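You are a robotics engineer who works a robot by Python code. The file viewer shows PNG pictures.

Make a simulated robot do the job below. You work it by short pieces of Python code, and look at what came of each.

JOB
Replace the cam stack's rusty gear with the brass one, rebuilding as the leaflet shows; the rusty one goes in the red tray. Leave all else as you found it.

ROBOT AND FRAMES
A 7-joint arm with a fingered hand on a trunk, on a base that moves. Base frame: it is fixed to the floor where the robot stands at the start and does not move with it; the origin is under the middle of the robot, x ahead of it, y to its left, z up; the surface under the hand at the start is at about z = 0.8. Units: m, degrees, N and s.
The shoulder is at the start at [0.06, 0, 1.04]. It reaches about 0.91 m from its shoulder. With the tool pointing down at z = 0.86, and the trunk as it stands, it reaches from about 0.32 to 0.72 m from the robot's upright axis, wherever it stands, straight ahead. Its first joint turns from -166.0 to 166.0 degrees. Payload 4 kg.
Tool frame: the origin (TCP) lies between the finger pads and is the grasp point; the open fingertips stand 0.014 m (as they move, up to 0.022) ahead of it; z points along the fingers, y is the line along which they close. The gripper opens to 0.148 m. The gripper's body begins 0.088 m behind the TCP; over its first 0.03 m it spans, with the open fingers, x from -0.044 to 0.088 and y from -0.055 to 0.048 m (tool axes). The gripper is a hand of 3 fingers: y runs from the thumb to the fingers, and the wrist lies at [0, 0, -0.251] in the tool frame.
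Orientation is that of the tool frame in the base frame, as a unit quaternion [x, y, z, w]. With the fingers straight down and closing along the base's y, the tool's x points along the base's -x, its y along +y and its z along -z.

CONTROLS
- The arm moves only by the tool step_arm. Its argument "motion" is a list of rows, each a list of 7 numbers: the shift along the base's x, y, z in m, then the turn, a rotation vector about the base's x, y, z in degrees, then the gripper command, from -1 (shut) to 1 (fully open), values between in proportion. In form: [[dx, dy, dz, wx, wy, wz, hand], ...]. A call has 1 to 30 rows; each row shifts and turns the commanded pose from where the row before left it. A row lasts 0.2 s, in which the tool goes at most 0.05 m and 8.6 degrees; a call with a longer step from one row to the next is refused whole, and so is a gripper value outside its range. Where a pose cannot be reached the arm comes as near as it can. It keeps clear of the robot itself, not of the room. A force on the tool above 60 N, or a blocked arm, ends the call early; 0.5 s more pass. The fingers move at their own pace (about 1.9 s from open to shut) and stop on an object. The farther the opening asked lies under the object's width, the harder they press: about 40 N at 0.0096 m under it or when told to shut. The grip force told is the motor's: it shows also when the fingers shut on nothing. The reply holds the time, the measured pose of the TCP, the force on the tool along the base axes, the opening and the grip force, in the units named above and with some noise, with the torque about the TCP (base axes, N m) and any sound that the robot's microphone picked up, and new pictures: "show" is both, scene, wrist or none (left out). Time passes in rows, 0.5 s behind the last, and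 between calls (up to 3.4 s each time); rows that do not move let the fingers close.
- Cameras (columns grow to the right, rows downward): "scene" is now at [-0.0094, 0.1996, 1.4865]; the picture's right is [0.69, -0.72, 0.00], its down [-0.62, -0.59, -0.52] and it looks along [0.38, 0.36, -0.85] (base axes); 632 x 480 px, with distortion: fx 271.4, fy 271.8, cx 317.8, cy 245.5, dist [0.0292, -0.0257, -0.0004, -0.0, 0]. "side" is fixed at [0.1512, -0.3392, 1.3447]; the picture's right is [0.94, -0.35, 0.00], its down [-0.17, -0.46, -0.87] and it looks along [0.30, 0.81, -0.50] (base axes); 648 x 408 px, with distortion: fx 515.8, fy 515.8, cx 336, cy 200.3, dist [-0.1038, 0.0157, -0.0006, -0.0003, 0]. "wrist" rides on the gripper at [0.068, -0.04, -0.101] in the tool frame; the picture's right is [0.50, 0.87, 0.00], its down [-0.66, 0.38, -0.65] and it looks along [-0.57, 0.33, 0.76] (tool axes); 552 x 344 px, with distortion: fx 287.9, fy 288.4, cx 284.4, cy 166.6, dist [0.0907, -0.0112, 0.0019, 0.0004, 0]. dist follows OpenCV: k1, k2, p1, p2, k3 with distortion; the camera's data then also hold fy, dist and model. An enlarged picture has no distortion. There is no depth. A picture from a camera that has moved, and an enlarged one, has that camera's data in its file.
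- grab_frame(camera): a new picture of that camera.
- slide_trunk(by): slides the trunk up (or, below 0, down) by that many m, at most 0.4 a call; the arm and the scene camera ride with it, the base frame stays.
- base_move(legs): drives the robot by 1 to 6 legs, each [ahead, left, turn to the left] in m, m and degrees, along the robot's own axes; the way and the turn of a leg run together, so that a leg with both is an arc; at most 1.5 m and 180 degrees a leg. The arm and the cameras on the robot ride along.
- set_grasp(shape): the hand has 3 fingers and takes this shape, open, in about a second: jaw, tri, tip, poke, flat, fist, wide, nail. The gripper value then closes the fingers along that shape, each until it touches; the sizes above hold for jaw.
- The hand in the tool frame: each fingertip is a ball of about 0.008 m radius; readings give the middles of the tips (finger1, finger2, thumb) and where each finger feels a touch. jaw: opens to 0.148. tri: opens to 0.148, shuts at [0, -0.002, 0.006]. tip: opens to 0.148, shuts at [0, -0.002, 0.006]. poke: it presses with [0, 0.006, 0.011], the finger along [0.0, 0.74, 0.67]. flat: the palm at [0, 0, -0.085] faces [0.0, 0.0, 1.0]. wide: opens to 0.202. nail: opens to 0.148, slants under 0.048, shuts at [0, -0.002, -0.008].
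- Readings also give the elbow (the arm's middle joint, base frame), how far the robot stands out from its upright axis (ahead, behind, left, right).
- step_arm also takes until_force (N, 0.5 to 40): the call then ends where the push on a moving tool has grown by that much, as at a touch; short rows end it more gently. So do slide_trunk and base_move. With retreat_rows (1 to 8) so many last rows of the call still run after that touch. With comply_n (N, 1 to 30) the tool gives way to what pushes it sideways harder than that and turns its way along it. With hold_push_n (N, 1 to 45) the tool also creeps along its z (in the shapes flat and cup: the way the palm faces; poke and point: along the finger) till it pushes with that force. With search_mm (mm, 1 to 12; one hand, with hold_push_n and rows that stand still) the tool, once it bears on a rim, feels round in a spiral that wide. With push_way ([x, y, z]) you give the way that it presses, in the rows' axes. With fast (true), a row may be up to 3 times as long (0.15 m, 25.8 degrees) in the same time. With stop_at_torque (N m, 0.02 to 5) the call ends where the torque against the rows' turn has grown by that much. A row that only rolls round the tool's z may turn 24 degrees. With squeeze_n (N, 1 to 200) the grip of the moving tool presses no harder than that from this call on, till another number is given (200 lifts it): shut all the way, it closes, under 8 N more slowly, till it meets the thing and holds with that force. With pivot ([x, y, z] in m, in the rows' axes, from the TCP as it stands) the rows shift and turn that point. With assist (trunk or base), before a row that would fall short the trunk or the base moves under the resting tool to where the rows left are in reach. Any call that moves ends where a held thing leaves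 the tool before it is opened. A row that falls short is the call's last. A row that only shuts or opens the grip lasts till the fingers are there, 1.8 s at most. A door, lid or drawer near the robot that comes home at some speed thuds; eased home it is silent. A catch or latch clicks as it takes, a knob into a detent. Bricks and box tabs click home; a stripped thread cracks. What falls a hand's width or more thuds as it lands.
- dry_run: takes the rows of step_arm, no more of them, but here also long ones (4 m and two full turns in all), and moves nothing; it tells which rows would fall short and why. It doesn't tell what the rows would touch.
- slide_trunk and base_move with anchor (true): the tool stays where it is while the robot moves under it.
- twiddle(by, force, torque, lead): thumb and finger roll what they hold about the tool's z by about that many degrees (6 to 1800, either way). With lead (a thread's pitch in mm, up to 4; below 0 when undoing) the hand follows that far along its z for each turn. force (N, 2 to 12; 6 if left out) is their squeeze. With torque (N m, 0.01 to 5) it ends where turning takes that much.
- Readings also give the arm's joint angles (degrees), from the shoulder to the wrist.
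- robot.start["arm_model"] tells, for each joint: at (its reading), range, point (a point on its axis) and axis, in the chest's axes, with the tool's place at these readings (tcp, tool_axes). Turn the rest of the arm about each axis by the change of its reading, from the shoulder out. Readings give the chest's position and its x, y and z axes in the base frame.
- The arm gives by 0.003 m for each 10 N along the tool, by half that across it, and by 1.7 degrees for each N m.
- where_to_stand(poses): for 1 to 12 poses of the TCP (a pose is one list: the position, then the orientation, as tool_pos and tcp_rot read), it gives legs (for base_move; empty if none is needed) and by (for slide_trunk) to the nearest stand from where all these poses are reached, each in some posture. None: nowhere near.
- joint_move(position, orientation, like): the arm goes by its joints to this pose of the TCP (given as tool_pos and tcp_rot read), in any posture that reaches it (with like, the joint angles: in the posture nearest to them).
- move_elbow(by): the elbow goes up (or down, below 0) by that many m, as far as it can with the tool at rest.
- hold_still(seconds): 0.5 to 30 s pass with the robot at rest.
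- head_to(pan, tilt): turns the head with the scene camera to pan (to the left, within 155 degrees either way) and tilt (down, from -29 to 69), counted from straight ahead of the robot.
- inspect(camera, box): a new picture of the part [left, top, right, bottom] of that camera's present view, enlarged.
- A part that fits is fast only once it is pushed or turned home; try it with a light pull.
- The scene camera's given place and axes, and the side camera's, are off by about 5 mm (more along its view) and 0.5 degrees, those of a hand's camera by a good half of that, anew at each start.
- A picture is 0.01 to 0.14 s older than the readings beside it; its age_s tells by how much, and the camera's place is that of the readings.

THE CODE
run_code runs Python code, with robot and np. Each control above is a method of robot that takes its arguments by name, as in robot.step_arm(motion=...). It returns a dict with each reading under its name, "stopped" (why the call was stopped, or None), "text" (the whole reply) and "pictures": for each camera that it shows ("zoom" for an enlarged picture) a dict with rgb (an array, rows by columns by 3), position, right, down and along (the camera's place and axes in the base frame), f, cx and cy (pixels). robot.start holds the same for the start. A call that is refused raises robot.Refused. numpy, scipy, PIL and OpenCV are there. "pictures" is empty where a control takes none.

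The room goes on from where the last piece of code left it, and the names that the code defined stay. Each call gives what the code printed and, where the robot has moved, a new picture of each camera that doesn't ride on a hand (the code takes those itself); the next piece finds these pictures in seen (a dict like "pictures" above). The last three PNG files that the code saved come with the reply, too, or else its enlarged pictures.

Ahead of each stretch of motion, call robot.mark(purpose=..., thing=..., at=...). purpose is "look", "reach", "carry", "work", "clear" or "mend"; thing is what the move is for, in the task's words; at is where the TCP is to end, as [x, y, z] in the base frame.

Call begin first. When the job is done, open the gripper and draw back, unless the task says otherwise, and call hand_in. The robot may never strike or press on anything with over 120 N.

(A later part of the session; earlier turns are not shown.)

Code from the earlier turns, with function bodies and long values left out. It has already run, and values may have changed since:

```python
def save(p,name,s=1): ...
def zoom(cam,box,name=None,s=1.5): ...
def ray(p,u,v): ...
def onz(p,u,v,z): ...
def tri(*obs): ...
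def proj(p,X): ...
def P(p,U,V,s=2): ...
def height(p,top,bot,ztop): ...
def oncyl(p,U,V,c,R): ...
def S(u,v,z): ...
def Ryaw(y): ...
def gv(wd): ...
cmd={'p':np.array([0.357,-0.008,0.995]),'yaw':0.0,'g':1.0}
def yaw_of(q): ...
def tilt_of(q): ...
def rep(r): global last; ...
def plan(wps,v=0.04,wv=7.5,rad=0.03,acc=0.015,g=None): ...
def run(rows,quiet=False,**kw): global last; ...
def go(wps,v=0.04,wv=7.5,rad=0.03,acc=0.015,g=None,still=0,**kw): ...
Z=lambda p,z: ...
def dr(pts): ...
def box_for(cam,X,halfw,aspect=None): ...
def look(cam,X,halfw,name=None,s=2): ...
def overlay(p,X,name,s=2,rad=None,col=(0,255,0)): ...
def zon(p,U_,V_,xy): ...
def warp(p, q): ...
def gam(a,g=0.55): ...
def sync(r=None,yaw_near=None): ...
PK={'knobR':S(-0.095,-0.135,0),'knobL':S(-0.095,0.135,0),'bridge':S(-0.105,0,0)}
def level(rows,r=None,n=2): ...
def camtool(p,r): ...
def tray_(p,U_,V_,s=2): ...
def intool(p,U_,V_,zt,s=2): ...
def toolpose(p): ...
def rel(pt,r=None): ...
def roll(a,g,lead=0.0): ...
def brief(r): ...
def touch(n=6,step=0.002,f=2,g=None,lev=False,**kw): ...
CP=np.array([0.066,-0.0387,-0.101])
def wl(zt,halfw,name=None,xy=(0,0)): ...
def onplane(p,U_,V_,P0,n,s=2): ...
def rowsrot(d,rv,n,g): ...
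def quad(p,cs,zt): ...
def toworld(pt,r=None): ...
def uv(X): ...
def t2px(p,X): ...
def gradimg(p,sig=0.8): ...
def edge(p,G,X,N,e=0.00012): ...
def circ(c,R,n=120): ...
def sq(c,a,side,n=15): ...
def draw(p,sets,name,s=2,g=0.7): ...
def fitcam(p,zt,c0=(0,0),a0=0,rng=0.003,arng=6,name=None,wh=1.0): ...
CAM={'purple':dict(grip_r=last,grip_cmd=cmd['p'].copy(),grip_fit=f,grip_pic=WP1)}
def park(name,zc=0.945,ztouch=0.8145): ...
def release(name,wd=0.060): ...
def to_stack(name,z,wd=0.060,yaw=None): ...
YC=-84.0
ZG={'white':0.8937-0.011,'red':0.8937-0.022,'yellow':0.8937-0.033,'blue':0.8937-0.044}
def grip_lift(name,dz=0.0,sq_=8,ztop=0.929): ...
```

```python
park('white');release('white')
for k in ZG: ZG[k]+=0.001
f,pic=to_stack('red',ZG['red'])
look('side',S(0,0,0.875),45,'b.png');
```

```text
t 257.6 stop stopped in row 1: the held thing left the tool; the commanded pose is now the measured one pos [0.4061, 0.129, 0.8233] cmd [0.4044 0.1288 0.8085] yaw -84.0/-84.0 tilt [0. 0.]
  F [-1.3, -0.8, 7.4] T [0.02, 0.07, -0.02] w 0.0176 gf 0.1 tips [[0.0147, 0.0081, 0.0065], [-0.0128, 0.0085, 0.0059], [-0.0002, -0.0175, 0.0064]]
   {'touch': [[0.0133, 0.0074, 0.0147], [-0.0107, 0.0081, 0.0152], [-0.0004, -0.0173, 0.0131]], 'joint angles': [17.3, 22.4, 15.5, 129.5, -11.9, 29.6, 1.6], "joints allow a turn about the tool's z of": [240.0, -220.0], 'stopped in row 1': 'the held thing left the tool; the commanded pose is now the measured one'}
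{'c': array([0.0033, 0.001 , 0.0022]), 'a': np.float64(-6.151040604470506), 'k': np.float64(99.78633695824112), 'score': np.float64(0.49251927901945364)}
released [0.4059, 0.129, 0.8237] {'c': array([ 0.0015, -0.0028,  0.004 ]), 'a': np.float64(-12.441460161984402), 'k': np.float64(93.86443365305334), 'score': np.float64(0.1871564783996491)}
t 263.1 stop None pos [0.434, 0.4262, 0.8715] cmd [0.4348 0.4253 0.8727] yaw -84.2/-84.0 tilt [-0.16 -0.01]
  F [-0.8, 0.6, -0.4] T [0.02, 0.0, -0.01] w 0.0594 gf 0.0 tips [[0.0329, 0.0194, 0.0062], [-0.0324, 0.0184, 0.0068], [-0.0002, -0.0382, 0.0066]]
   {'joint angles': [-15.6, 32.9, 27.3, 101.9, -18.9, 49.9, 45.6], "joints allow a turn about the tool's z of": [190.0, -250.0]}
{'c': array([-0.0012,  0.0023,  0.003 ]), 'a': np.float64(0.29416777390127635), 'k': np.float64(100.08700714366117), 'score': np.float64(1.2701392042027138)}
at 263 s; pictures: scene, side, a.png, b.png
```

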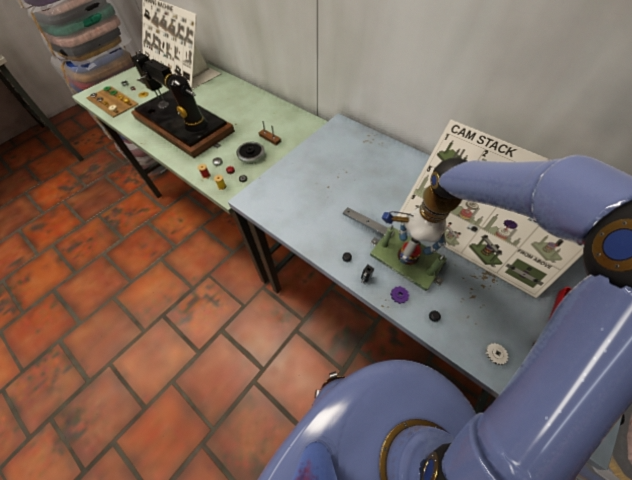

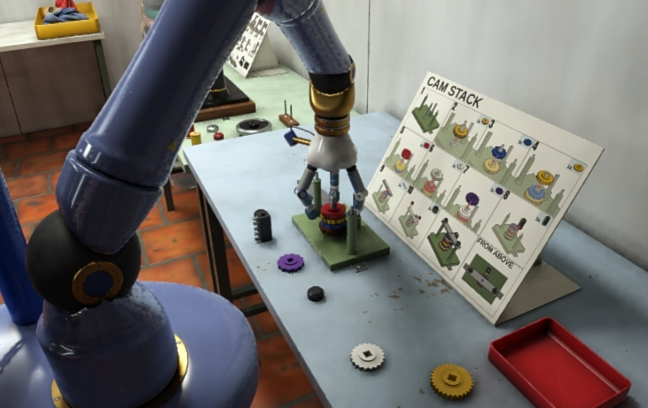

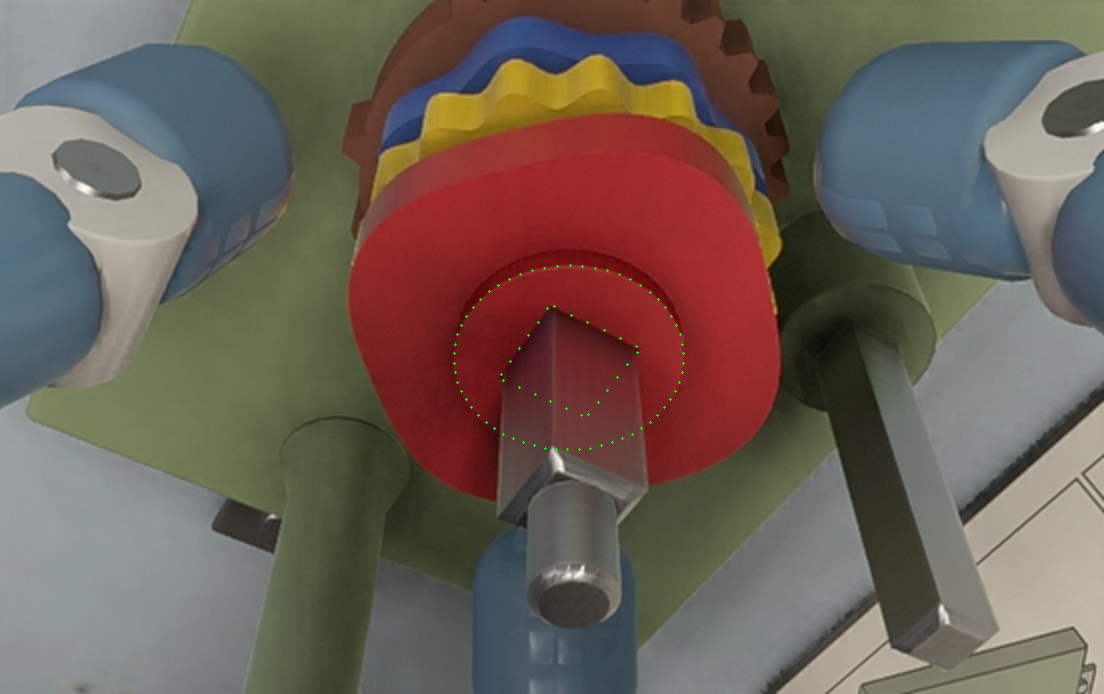

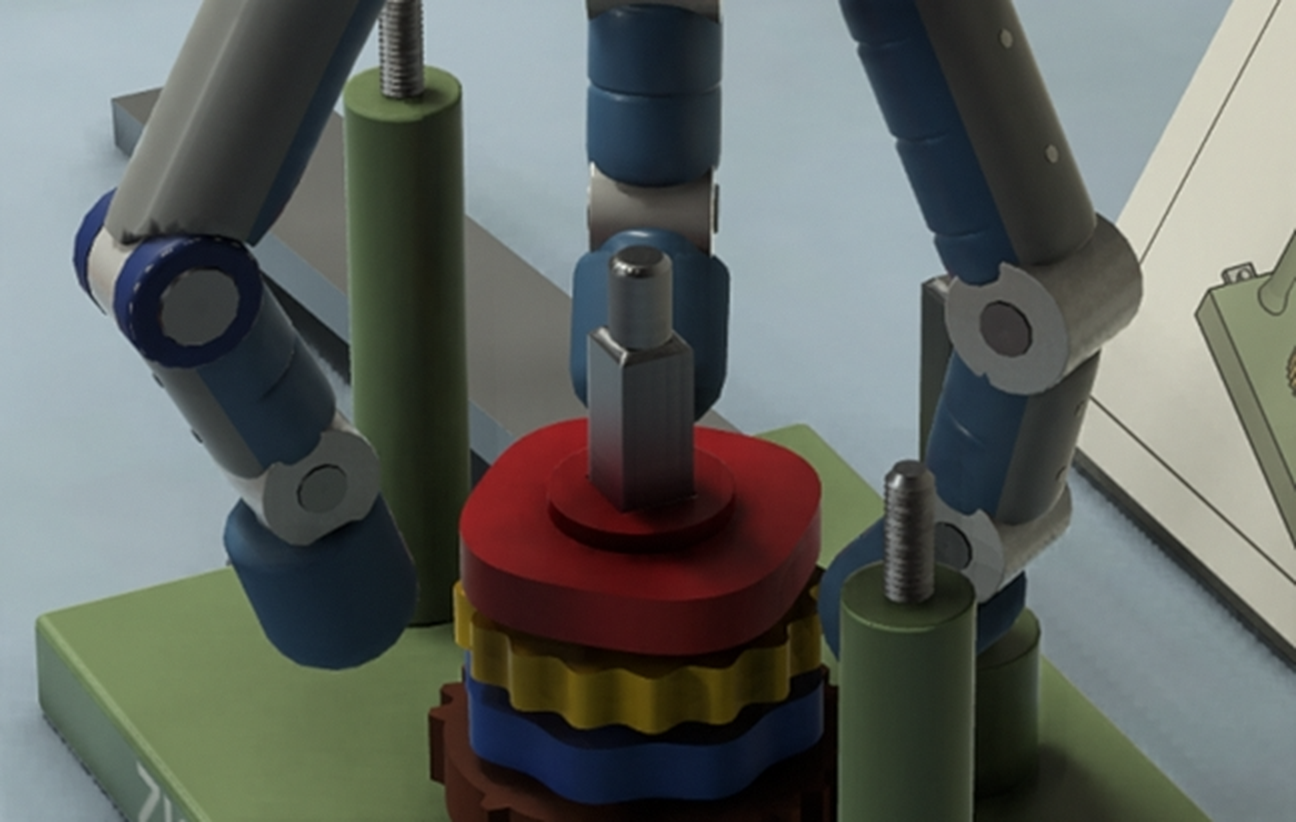

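```python
SW=look('scene',Z(PK['white'],0.81),30,'a.png');DW=look('side',Z(PK['white'],0.81),45,'b.png')
save(CAM['white']['rel_pic'],'c.png',2)
print(fitcam(CAM['white']['rel_pic'],0.0125,a0=0,arng=44,rng=0.005))
```

```text
{'c': array([ 0.0022, -0.0017,  0.0125]), 'a': np.float64(-8.239154154124485), 'k': np.float64(98.86411948330081), 'score': np.float64(0.23001318740931764)}
at 263 s; pictures: a.png, b.png, c.png
```

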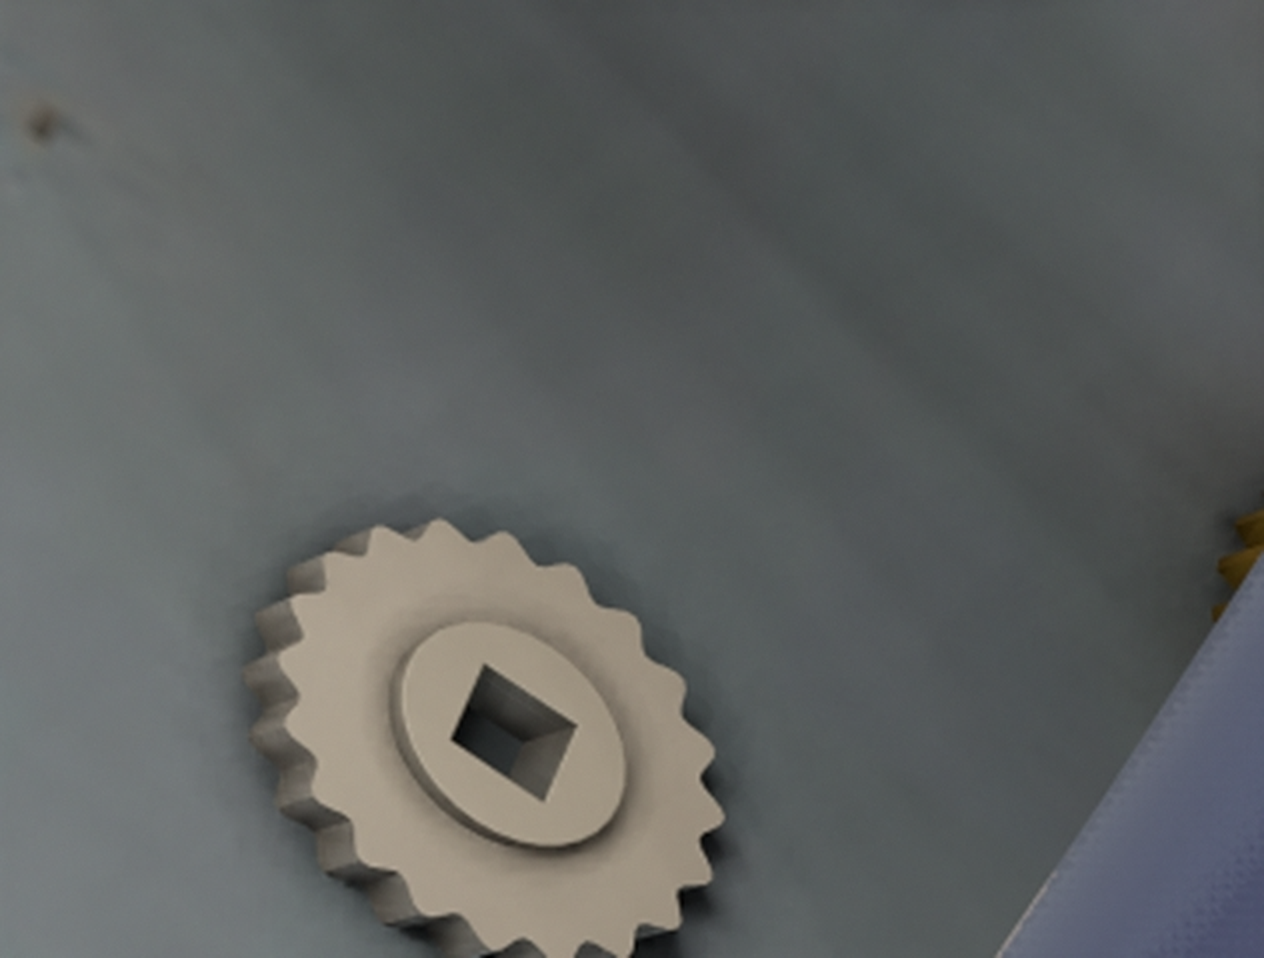

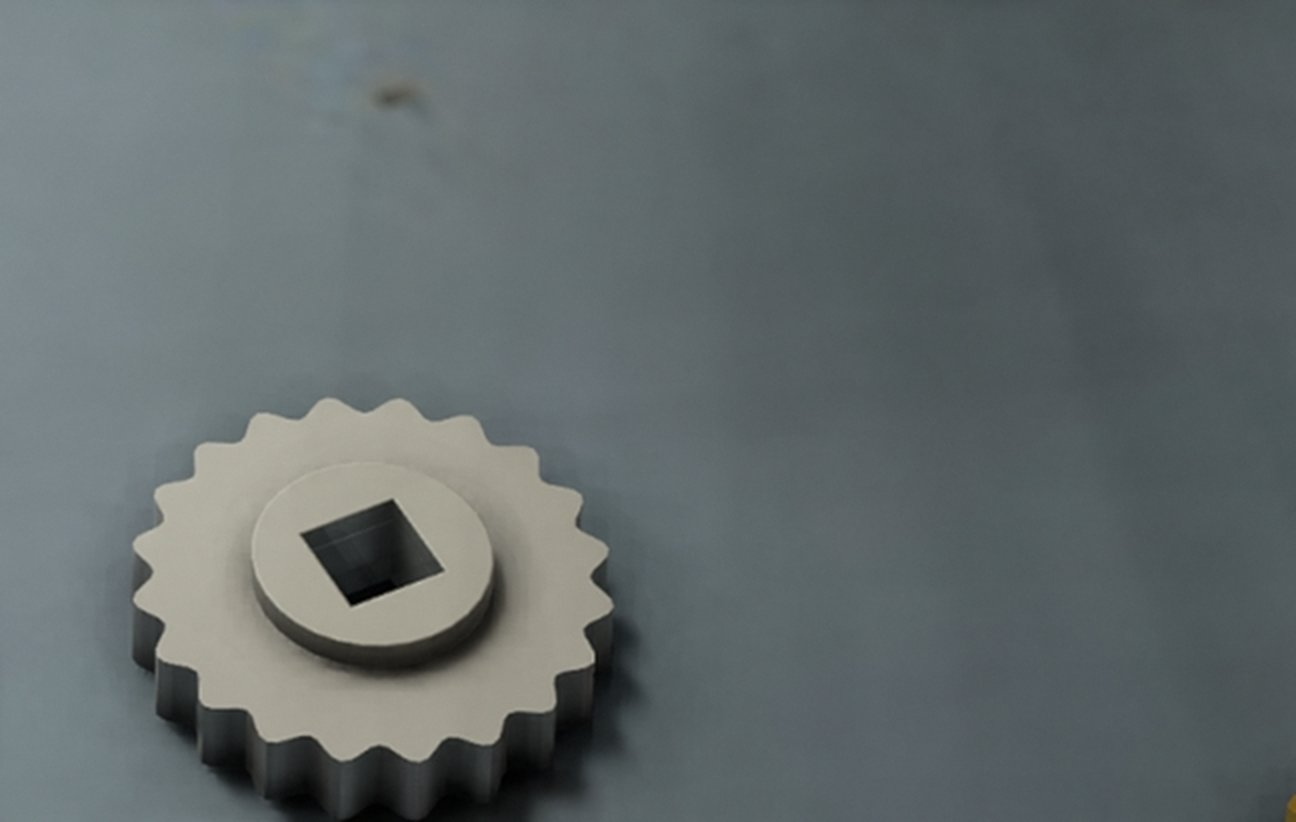

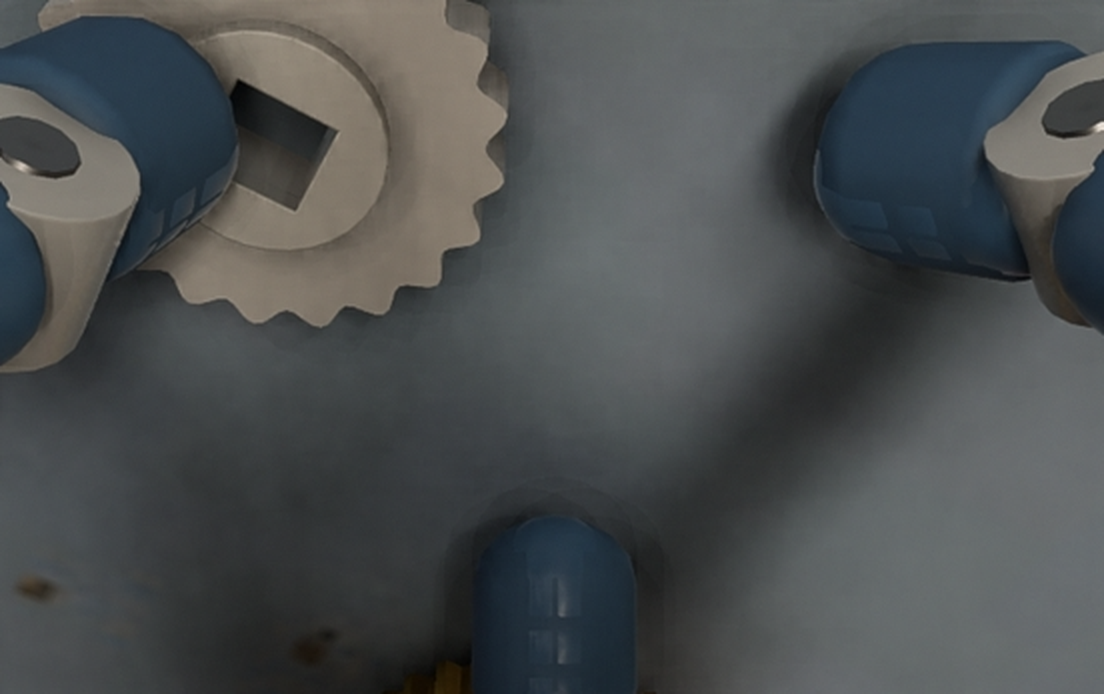

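```python
rr=CAM['white']['rel_r'];fw=fitcam(CAM['white']['rel_pic'],0.0132,c0=(0.002,-0.031),rng=0.004);print(fw,toworld(fw['c'],rr))
print(onz(*P(DW,372,553),0.8085)+np.array([0.0026,0,0]),onz(*P(SW,514,733),0.8085)+np.array([0.0026,0,0]))
CAM['white']['pos']=toworld(fw['c'],rr)
def grip_lift(name,dt=(0,0,0),sq_=6,ztop=0.929):
    d=rel([dt[0],dt[1],0])+np.array([0,0,dt[2]])
    pre=[[*map(float,d),0,0,0,cmd['g']]] if np.linalg.norm(d)>0 else []
    r=run(pre+[[0,0,0,0,0,0,-1],[0,0,0,0,0,0,-1]],squeeze_n=sq_)
    pic=wl(0.003,130,None);f=fitcam(pic,0.002);print('gripped',f)
    CAM[name]=dict(grip_r=r,grip_cmd=cmd['p'].copy(),grip_fit=f,grip_pic=pic)
    robot.mark(purpose='carry',thing=name+(' gear' if name=='rusty' else ' cam'),at=[*map(float,PK[name])])
    n=int(np.ceil((ztop-cmd['p'][2]-0.003)/0.005))
    r=run([[0,0,0.003,0,0,0,-1]]+[[0,0,0.005,0,0,0,-1]]*n,until_force=5)
    pic=wl(0.003,130,None);f=fitcam(pic,0.002,name='a.png');print('up',f)
    CAM[name].update(up_fit=f,up_pic=pic,up_r=r)
    CAM[name]['side']=look('side',S(0,0,0.90),45,'b.png')
for i,k in enumerate(('red','yellow','blue')): PK[k]=Z(CAM['white']['pos'],0.8235+0.011*i)
grip_lift('red',(-0.0008,0.002,-0.0015))
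```

```text
{'c': array([ 0.0006, -0.0338,  0.0132]), 'a': np.float64(1.2487853695444968), 'k': np.float64(99.94674299579151), 'score': np.float64(1.6633727059636654)} [0.3721 0.126  0.8107]
[0.3734 0.1229 0.8085] [0.3719 0.1266 0.8085]
t 264.7 stop None pos [0.4346, 0.4246, 0.8693] cmd [0.4369 0.4247 0.8712] yaw -84.0/-84.0 tilt [-0.16 -0.01]
  F [-0.6, -0.3, 0.6] T [-0.01, -0.01, -0.02] w 0.0428 gf 6.4 tips [[0.0257, 0.0153, 0.0061], [-0.0246, 0.0137, 0.0064], [0.0004, -0.0292, 0.0067]]
   {'mean force': [-0.73, -0.19, 0.27], 'touch': [[0.0212, 0.0124, 0.0057], [-0.0194, 0.0111, 0.0063], [0.0009, -0.0229, 0.0063]], 'joint angles': [-15.5, 33.3, 27.2, 101.7, -19.0, 49.7, 45.3], "joints allow a turn about the tool's z of": [190.0, -250.0]}
gripped {'c': array([-0.0009,  0.0009,  0.002 ]), 'a': np.float64(0.8430065210127977), 'k': np.float64(101.2757219794951), 'score': np.float64(1.2302470757475619)}
t 267.6 stop None pos [0.4358, 0.4238, 0.9276] cmd [0.4369 0.4247 0.9292] yaw -84.0/-84.0 tilt [0. 0.]
  F [-0.7, 0.0, -0.5] T [-0.01, 0.01, 0.01] w 0.0425 gf 6.0 tips [[0.0257, 0.0153, 0.0061], [-0.0242, 0.0139, 0.0059], [0.0004, -0.0292, 0.0067]]
   {'touch': [[0.021, 0.0123, 0.0059], [-0.0185, 0.0121, 0.0065], [0.0003, -0.0231, 0.006]], 'joint angles': [-14.0, 28.0, 29.0, 98.5, -15.5, 57.6, 42.6], "joints allow a turn about the tool's z of": [190.0, -250.0]}
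up {'c': array([-0.0008,  0.0011,  0.002 ]), 'a': np.float64(-0.272883186113168), 'k': np.float64(101.46666372252044), 'score': np.float64(1.937771086545176)}
at 268 s; pictures: scene, side, a.png, b.png
```

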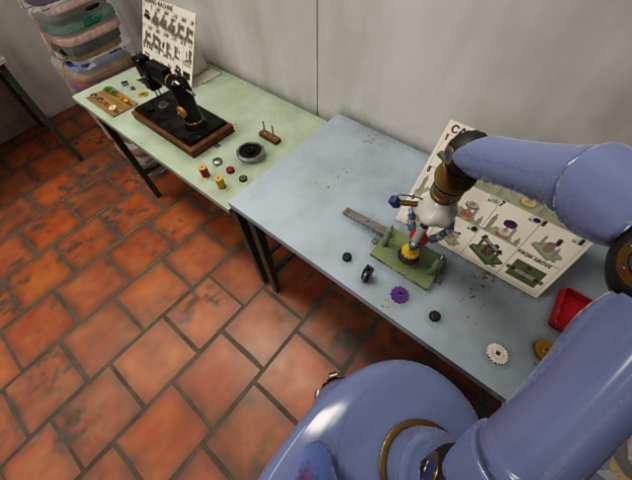

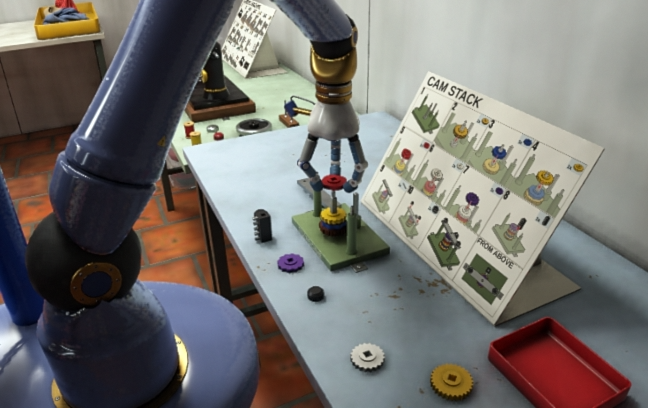

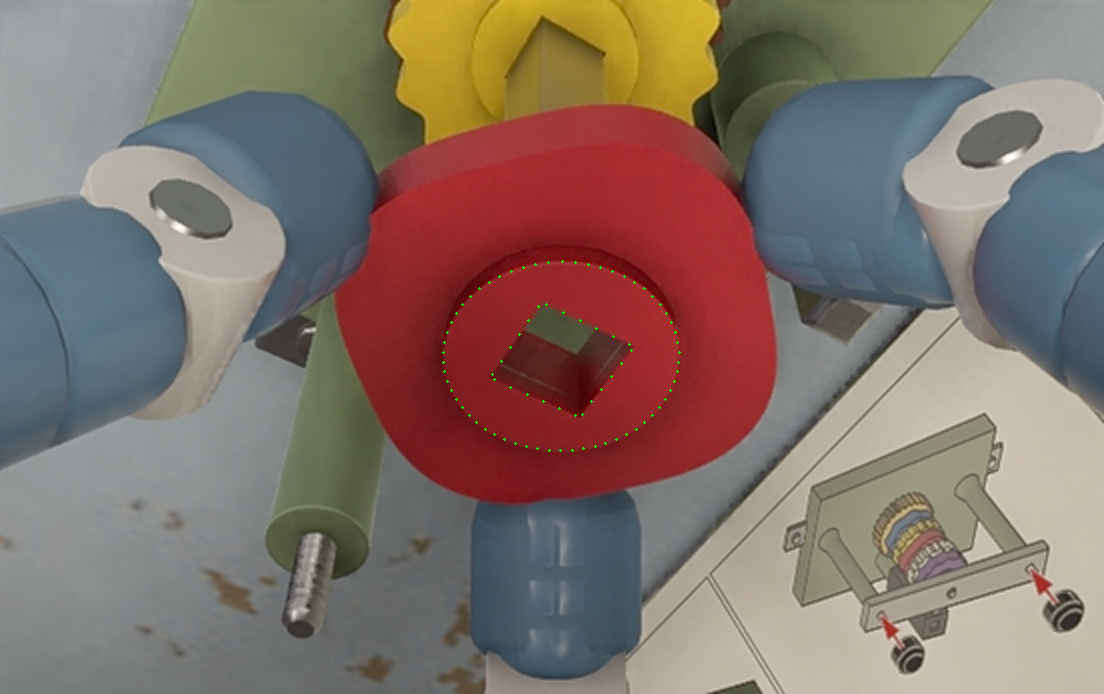

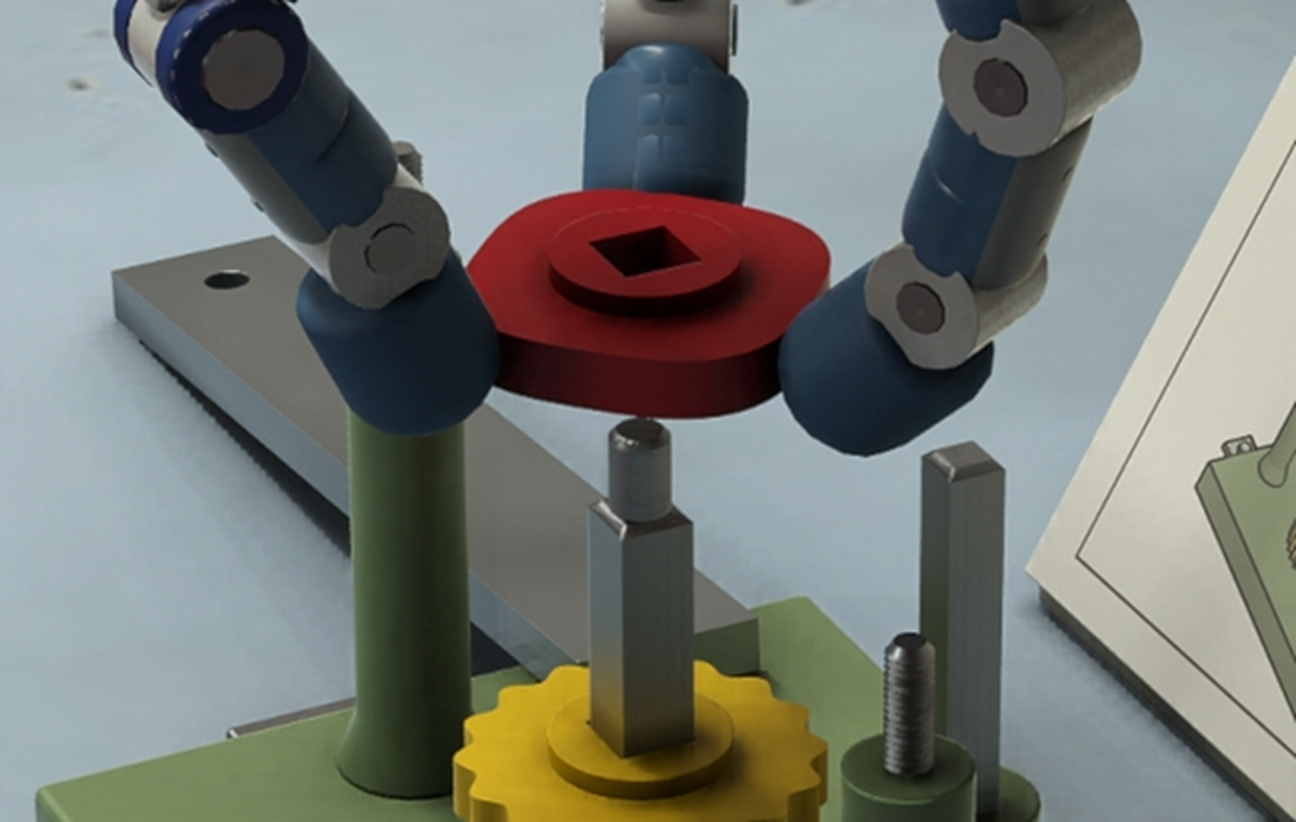

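```python
def truezt(f):
    # depth from the hub's apparent size; returns centre in tool frame
    c=f['c'];return CP+(c-CP)*100/f['k']
def park(name,zc=0.945):
    sync();p0=cmd['p'].copy();c=truezt(CAM[name]['up_fit']);tg=PK[name]-rel([c[0],c[1],0])
    zt_=PK[name][2]
    r=go([(Z(p0,zc+0.01),None),(Z(tg,zc),None),(Z(tg,zt_+0.005),None)],g=-1,rad=0.04,acc=0.01,v=0.036)
    if r['stopped']: return False
    r=touch(6,f=1.5)
    if not r['stopped'] or 'force' not in r['stopped']: return False
    sync();pic=wl(0.003,130,None);f=fitcam(pic,0.002,name='a.png');print(f)
    CAM[name].update(park_p=np.array(r['tool_pos']),park_yaw=cmd['yaw'],park_fit=f,park_pic=pic)
    return True
print(truezt(CAM['red']['up_fit']))
ok=park('red');print(ok)
look('side',Z(PK['red'],0.82),45,'b.png');
```

```text
[0.0002 0.0005 0.0005]
t 271.3 stop None pos [0.3714, 0.1279, 0.8284] cmd [0.3716 0.1258 0.8285] yaw -84.0/-84.0 tilt [-0.16 -0.01]
  F [-0.9, 0.6, -0.6] T [-0.05, 0.03, -0.03] w 0.0422 gf 5.7 tips [[0.0257, 0.0153, 0.0061], [-0.0242, 0.0139, 0.0059], [0.0004, -0.0292, 0.0067]]
   {'touch': [[0.0217, 0.0115, 0.0059], [-0.0186, 0.0111, 0.0064], [0.0007, -0.0229, 0.0062]], 'joint angles': [16.1, 17.6, 13.1, 135.9, -8.6, 27.3, -1.9], "joints allow a turn about the tool's z of": [240.0, -220.0]}
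t 272.9 stop stopped in row 5: the force on the tool changed by as much as was asked; the commanded pose now lies on the row's line, as far along as the tool got pos [0.372, 0.1267, 0.8204] cmd [0.3716 0.1258 0.8165] yaw -84.0/-84.0 tilt [-0.16 -0.01]
  F [1.0, 0.0, 0.7] T [-0.04, 0.04, 0.03] w 0.0425 gf 6.2 tips [[0.0261, 0.0143, 0.0056], [-0.0246, 0.0138, 0.0049], [0.0004, -0.0292, 0.0067]]
   {'touch': [[0.0208, 0.0115, 0.0066], [-0.0187, 0.0114, 0.0057], [0.0012, -0.023, 0.0059]], 'joint angles': [15.8, 18.7, 12.6, 136.2, -9.2, 26.0, -1.4], "joints allow a turn about the tool's z of": [240.0, -220.0], 'stopped in row 5': "the force on the tool changed by as much as was asked; the commanded pose now lies on the row's line, as far along as the tool got"}
{'c': array([-0.0011,  0.0009,  0.002 ]), 'a': np.float64(0.8749664721041475), 'k': np.float64(101.89617444551472), 'score': np.float64(1.9173706356052558)}
True
at 273 s; pictures: scene, side, a.png, b.png
```

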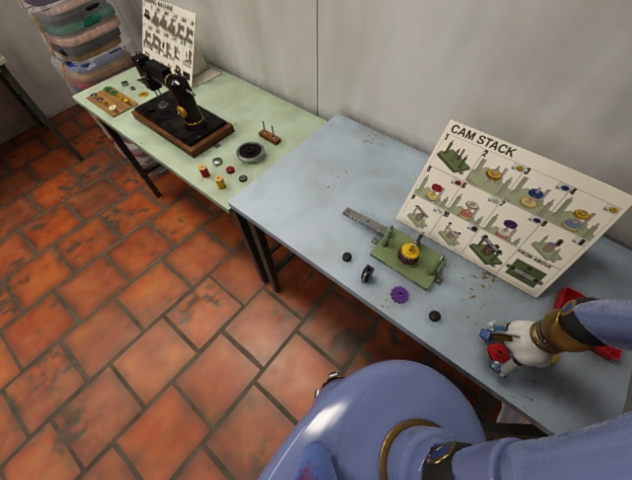

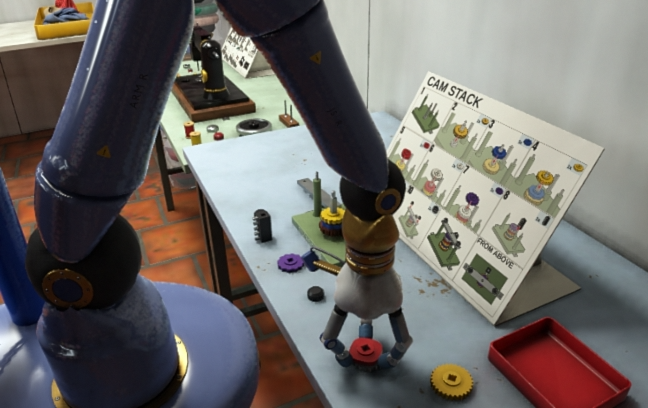

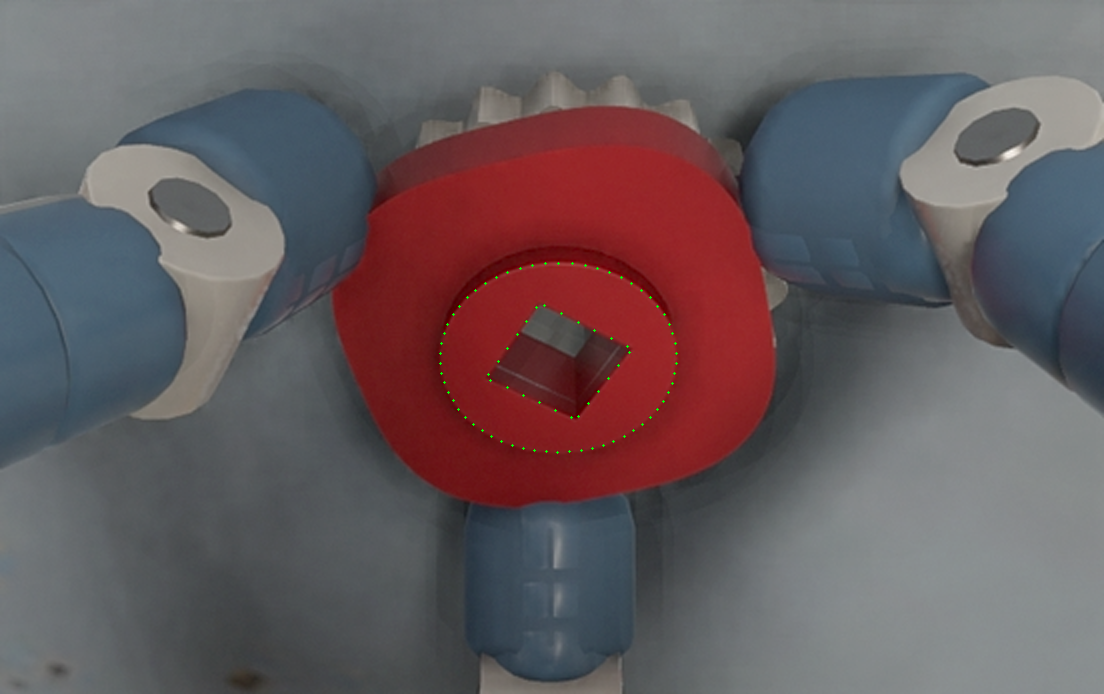

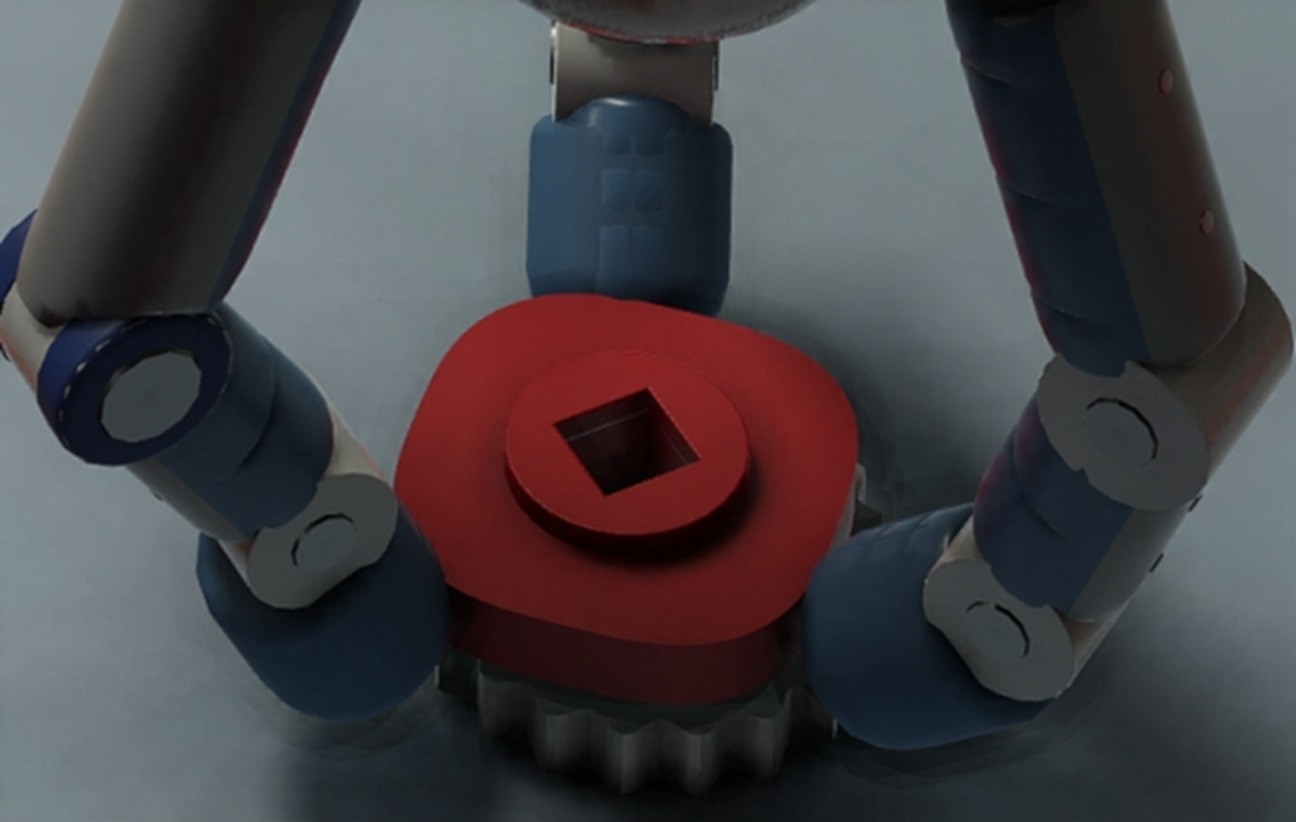

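```python
def release(name,wd=0.060):
    robot.mark(purpose='clear',thing=name+(' gear' if name in('rusty','brass') else ' cam'),at=[*map(float,cmd['p'][:2]),0.93])
    r=run([[0,0,0,0,0,0,gv(wd)]],quiet=True)
    pic=wl(0.003,130,None);f=fitcam(pic,0.002);c=truezt(f);print('released',r['tool_pos'],f,c)
    CAM[name].update(rel_fit=f,rel_pic=pic,rel_r=r,pos=toworld(c,r))
release('red')
O=np.array([0.4355,0.4248,0])
f,pic=to_stack('yellow',0.8595);print(truezt(f))
```

```text
released [0.3721, 0.1267, 0.8201] {'c': array([-0.0013,  0.0011,  0.002 ]), 'a': np.float64(0.6735515108873057), 'k': np.float64(102.03159255379272), 'score': np.float64(1.8887745968882714)} [ 0.0001  0.0003 -0.0001]
t 277.9 stop None pos [0.4344, 0.4245, 0.8616] cmd [0.4355 0.4248 0.8595] yaw -84.0/-84.0 tilt [-0.16 -0.01]
  F [0.4, 0.5, 0.4] T [0.0, -0.04, 0.01] w 0.0592 gf 0.1 tips [[0.0331, 0.0197, 0.0065], [-0.0327, 0.0179, 0.0057], [0.0009, -0.0387, 0.0061]]
   {'joint angles': [-17.7, 33.3, 24.2, 102.5, -17.5, 48.1, 44.2], "joints allow a turn about the tool's z of": [190.0, -250.0]}
{'c': array([0.0015, 0.0011, 0.003 ]), 'a': np.float64(0.7936519259158084), 'k': np.float64(99.76931664978827), 'score': np.float64(1.487539922005539)}
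[0.0013 0.0011 0.0032]
at 278 s; pictures: scene, side, a.png
```

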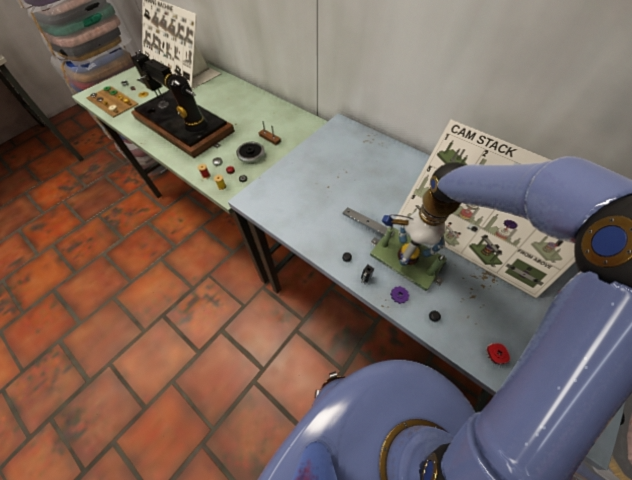

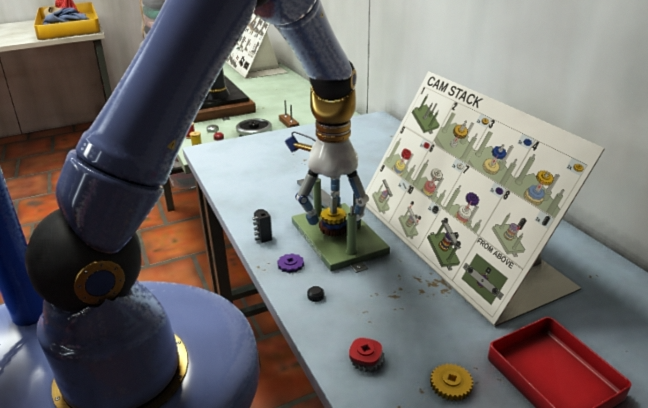

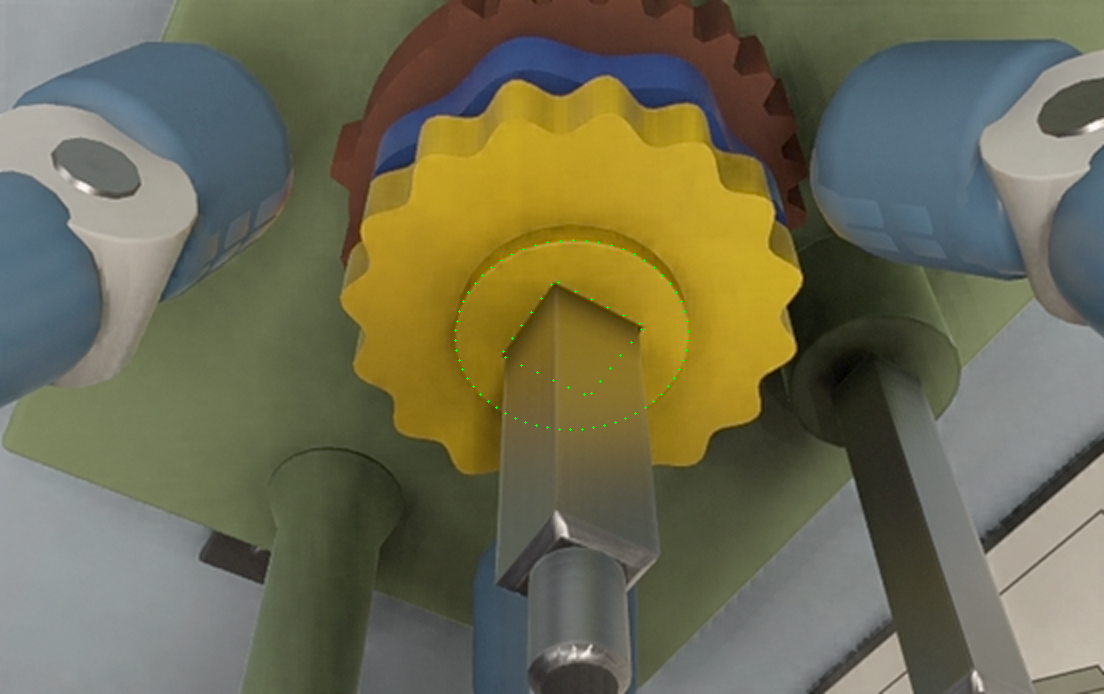

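```python
PK['yellow']=Z(CAM['red']['pos'],0.832)
grip_lift('yellow',(0.0012,0.0008,-0.0024))
c=truezt(CAM['yellow']['up_fit']);print(c)
if c[2]<0.0025 and CAM['yellow']['up_fit']['score']>1:
    ok=park('yellow');print(ok);look('side',Z(PK['yellow'],0.825),45,'b.png')
```

```text
t 279.3 stop None pos [0.4347, 0.4249, 0.8586] cmd [0.4362 0.4261 0.8571] yaw -84.0/-84.0 tilt [-0.16 -0.01]
  F [-2.2, 0.6, -0.7] T [0.02, 0.05, 0.01] w 0.0417 gf 6.0 tips [[0.0246, 0.0148, 0.006], [-0.0262, 0.0147, 0.0056], [-0.0001, -0.028, 0.0055]]
   {'mean force': [-1.71, 0.67, 0.15], 'touch': [[0.0201, 0.0122, 0.0062], [-0.0212, 0.012, 0.0058], [-0.0004, -0.0232, 0.006]], 'joint angles': [-16.9, 34.1, 25.5, 102.2, -18.8, 48.1, 45.3], "joints allow a turn about the tool's z of": [190.0, -250.0]}
gripped {'c': array([-0.0023,  0.0019,  0.002 ]), 'a': np.float64(0.44107416771218966), 'k': np.float64(102.15916182190762), 'score': np.float64(1.4907899999983165)}
t 282.9 stop None pos [0.436, 0.4271, 0.9315] cmd [0.4362 0.4261 0.9301] yaw -84.0/-84.0 tilt [0. 0.]
  F [0.9, -0.3, 0.5] T [0.01, 0.03, 0.04] w 0.0416 gf 5.8 tips [[0.0259, 0.015, 0.0062], [-0.0249, 0.0153, 0.0053], [-0.0001, -0.028, 0.0055]]
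   {'touch': [[0.0211, 0.0116, 0.0058], [-0.0203, 0.0122, 0.0042], [0.0001, -0.0223, 0.0053]], 'joint angles': [-15.2, 27.6, 27.7, 97.9, -14.6, 58.2, 42.1], "joints allow a turn about the tool's z of": [190.0, -250.0]}
up {'c': array([-0.0018,  0.0023,  0.002 ]), 'a': np.float64(-0.07491810566935635), 'k': np.float64(102.77529941377408), 'score': np.float64(2.237914900502361)}
[ 0.0001  0.0012 -0.0008]
t 286.3 stop None pos [0.3699, 0.1252, 0.8363] cmd [0.3712 0.1266 0.837 ] yaw -84.0/-84.0 tilt [-0.16 -0.01]
  F [-0.3, -0.9, -0.6] T [0.01, -0.03, 0.04] w 0.0419 gf 6.0 tips [[0.0251, 0.0139, 0.006], [-0.0262, 0.0153, 0.0053], [-0.0001, -0.028, 0.0055]]
   {'touch': [[0.0195, 0.0125, 0.0063], [-0.0214, 0.0118, 0.0045], [-0.0005, -0.022, 0.0051]], 'joint angles': [15.7, 16.0, 12.1, 135.9, -6.9, 28.8, -4.0], "joints allow a turn about the tool's z of": [240.0, -220.0]}
t 287.6 stop stopped in row 4: the force on the tool changed by as much as was asked; the commanded pose now lies on the row's line, as far along as the tool got pos [0.3712, 0.1252, 0.8317] cmd [0.3712 0.1266 0.825 ] yaw -84.0/-84.0 tilt [-0.16 -0.01]
  F [0.0, -0.2, 0.1] T [0.03, -0.04, -0.01] w 0.0423 gf 6.1 tips [[0.0251, 0.0146, 0.0062], [-0.0262, 0.0153, 0.0053], [-0.0001, -0.028, 0.0055]]
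   {'touch': [[0.0205, 0.0116, 0.0059], [-0.0214, 0.0128, 0.0052], [0.0, -0.0215, 0.0055]], 'joint angles': [15.5, 16.7, 11.9, 136.0, -7.2, 28.0, -3.7], "joints allow a turn about the tool's z of": [240.0, -220.0], 'stopped in row 4': "the force on the tool changed by as much as was asked; the commanded pose now lies on the row's line, as far along as the tool got"}
{'c': array([-0.0026,  0.0024,  0.002 ]), 'a': np.float64(0.8984322002300229), 'k': np.float64(102.77624618937985), 'score': np.float64(2.2710372156030836)}
True
at 288 s; pictures: scene, side, a.png, b.png
```

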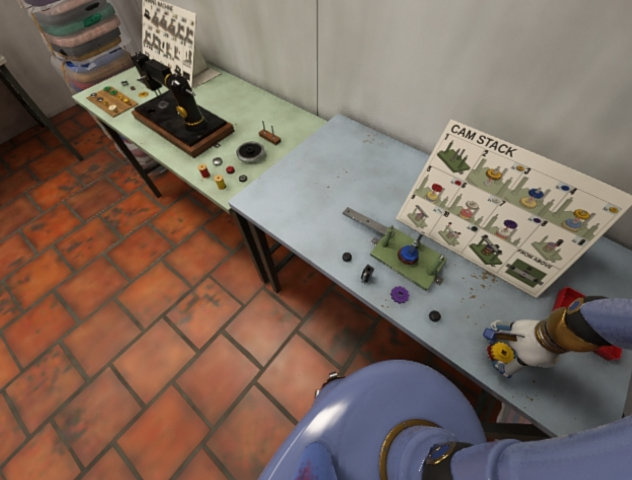

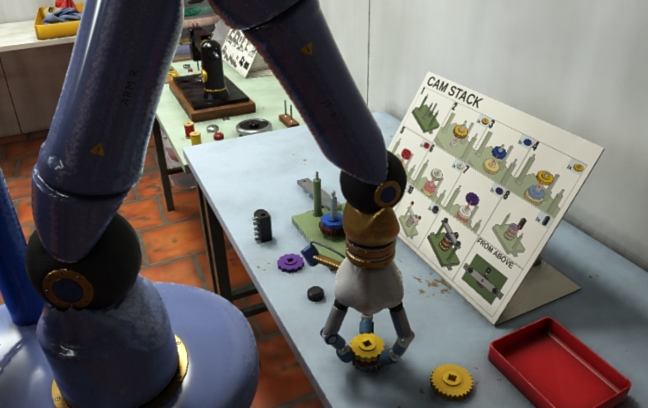

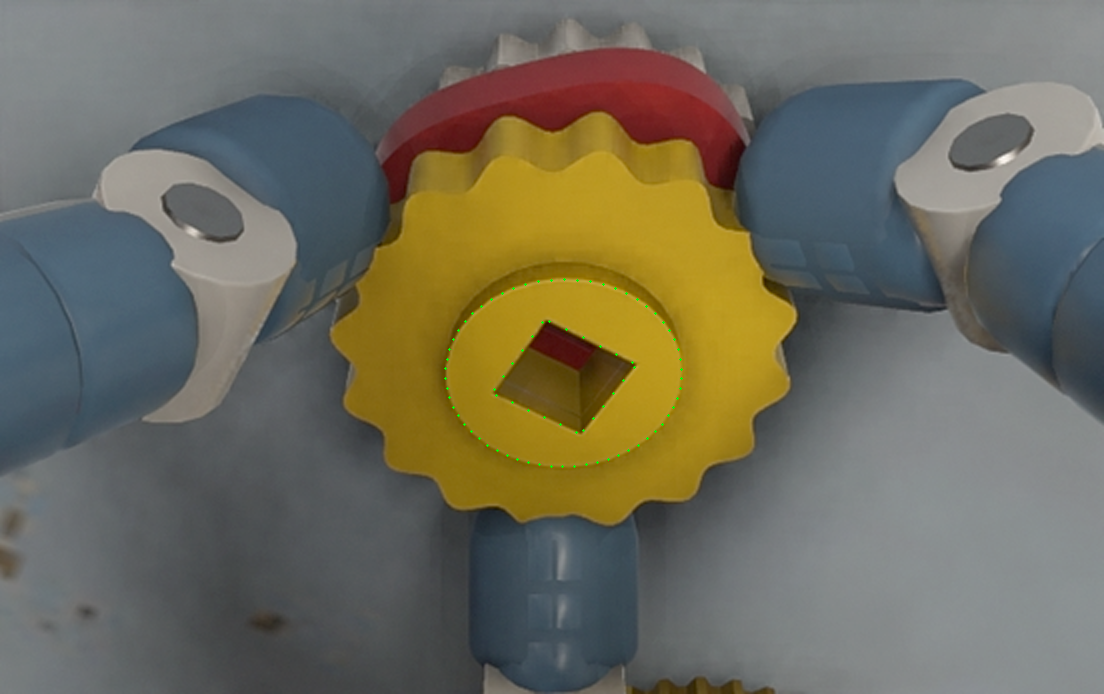

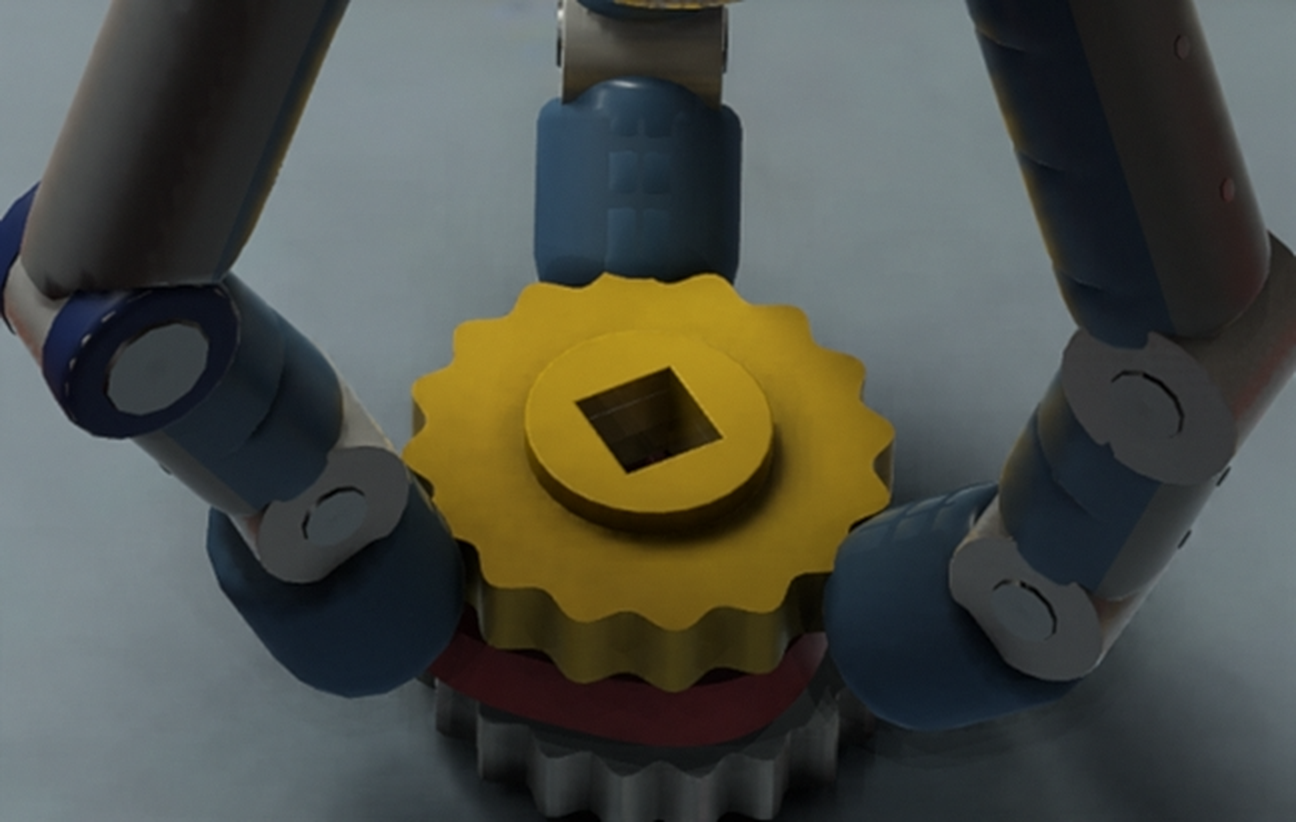

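```python
release('yellow')
O=np.array([0.4355,0.4252,0])
f,pic=to_stack('blue',0.8495);print(truezt(f))
```

```text
released [0.3713, 0.1252, 0.8317] {'c': array([-0.0024,  0.0024,  0.002 ]), 'a': np.float64(-0.017324780077696823), 'k': np.float64(102.62558942127126), 'score': np.float64(2.2635412967164603)} [-0.0007  0.0014 -0.0006]
t 292.5 stop None pos [0.4344, 0.4256, 0.8485] cmd [0.4355 0.4252 0.8495] yaw -84.0/-84.0 tilt [-0.16 -0.01]
  F [0.6, 0.2, 0.0] T [0.01, 0.0, 0.0] w 0.0589 gf 0.0 tips [[0.033, 0.0187, 0.0054], [-0.0324, 0.0188, 0.0061], [0.0002, -0.0386, 0.006]]
   {'joint angles': [-19.1, 34.5, 22.5, 102.7, -17.3, 46.4, 44.2], "joints allow a turn about the tool's z of": [190.0, -250.0]}
{'c': array([-0.0012,  0.0019,  0.003 ]), 'a': np.float64(0.96772351225432), 'k': np.float64(101.05477206602706), 'score': np.float64(1.155660507176844)}
[-0.0005  0.0015  0.0019]
at 292 s; pictures: scene, side, a.png
```

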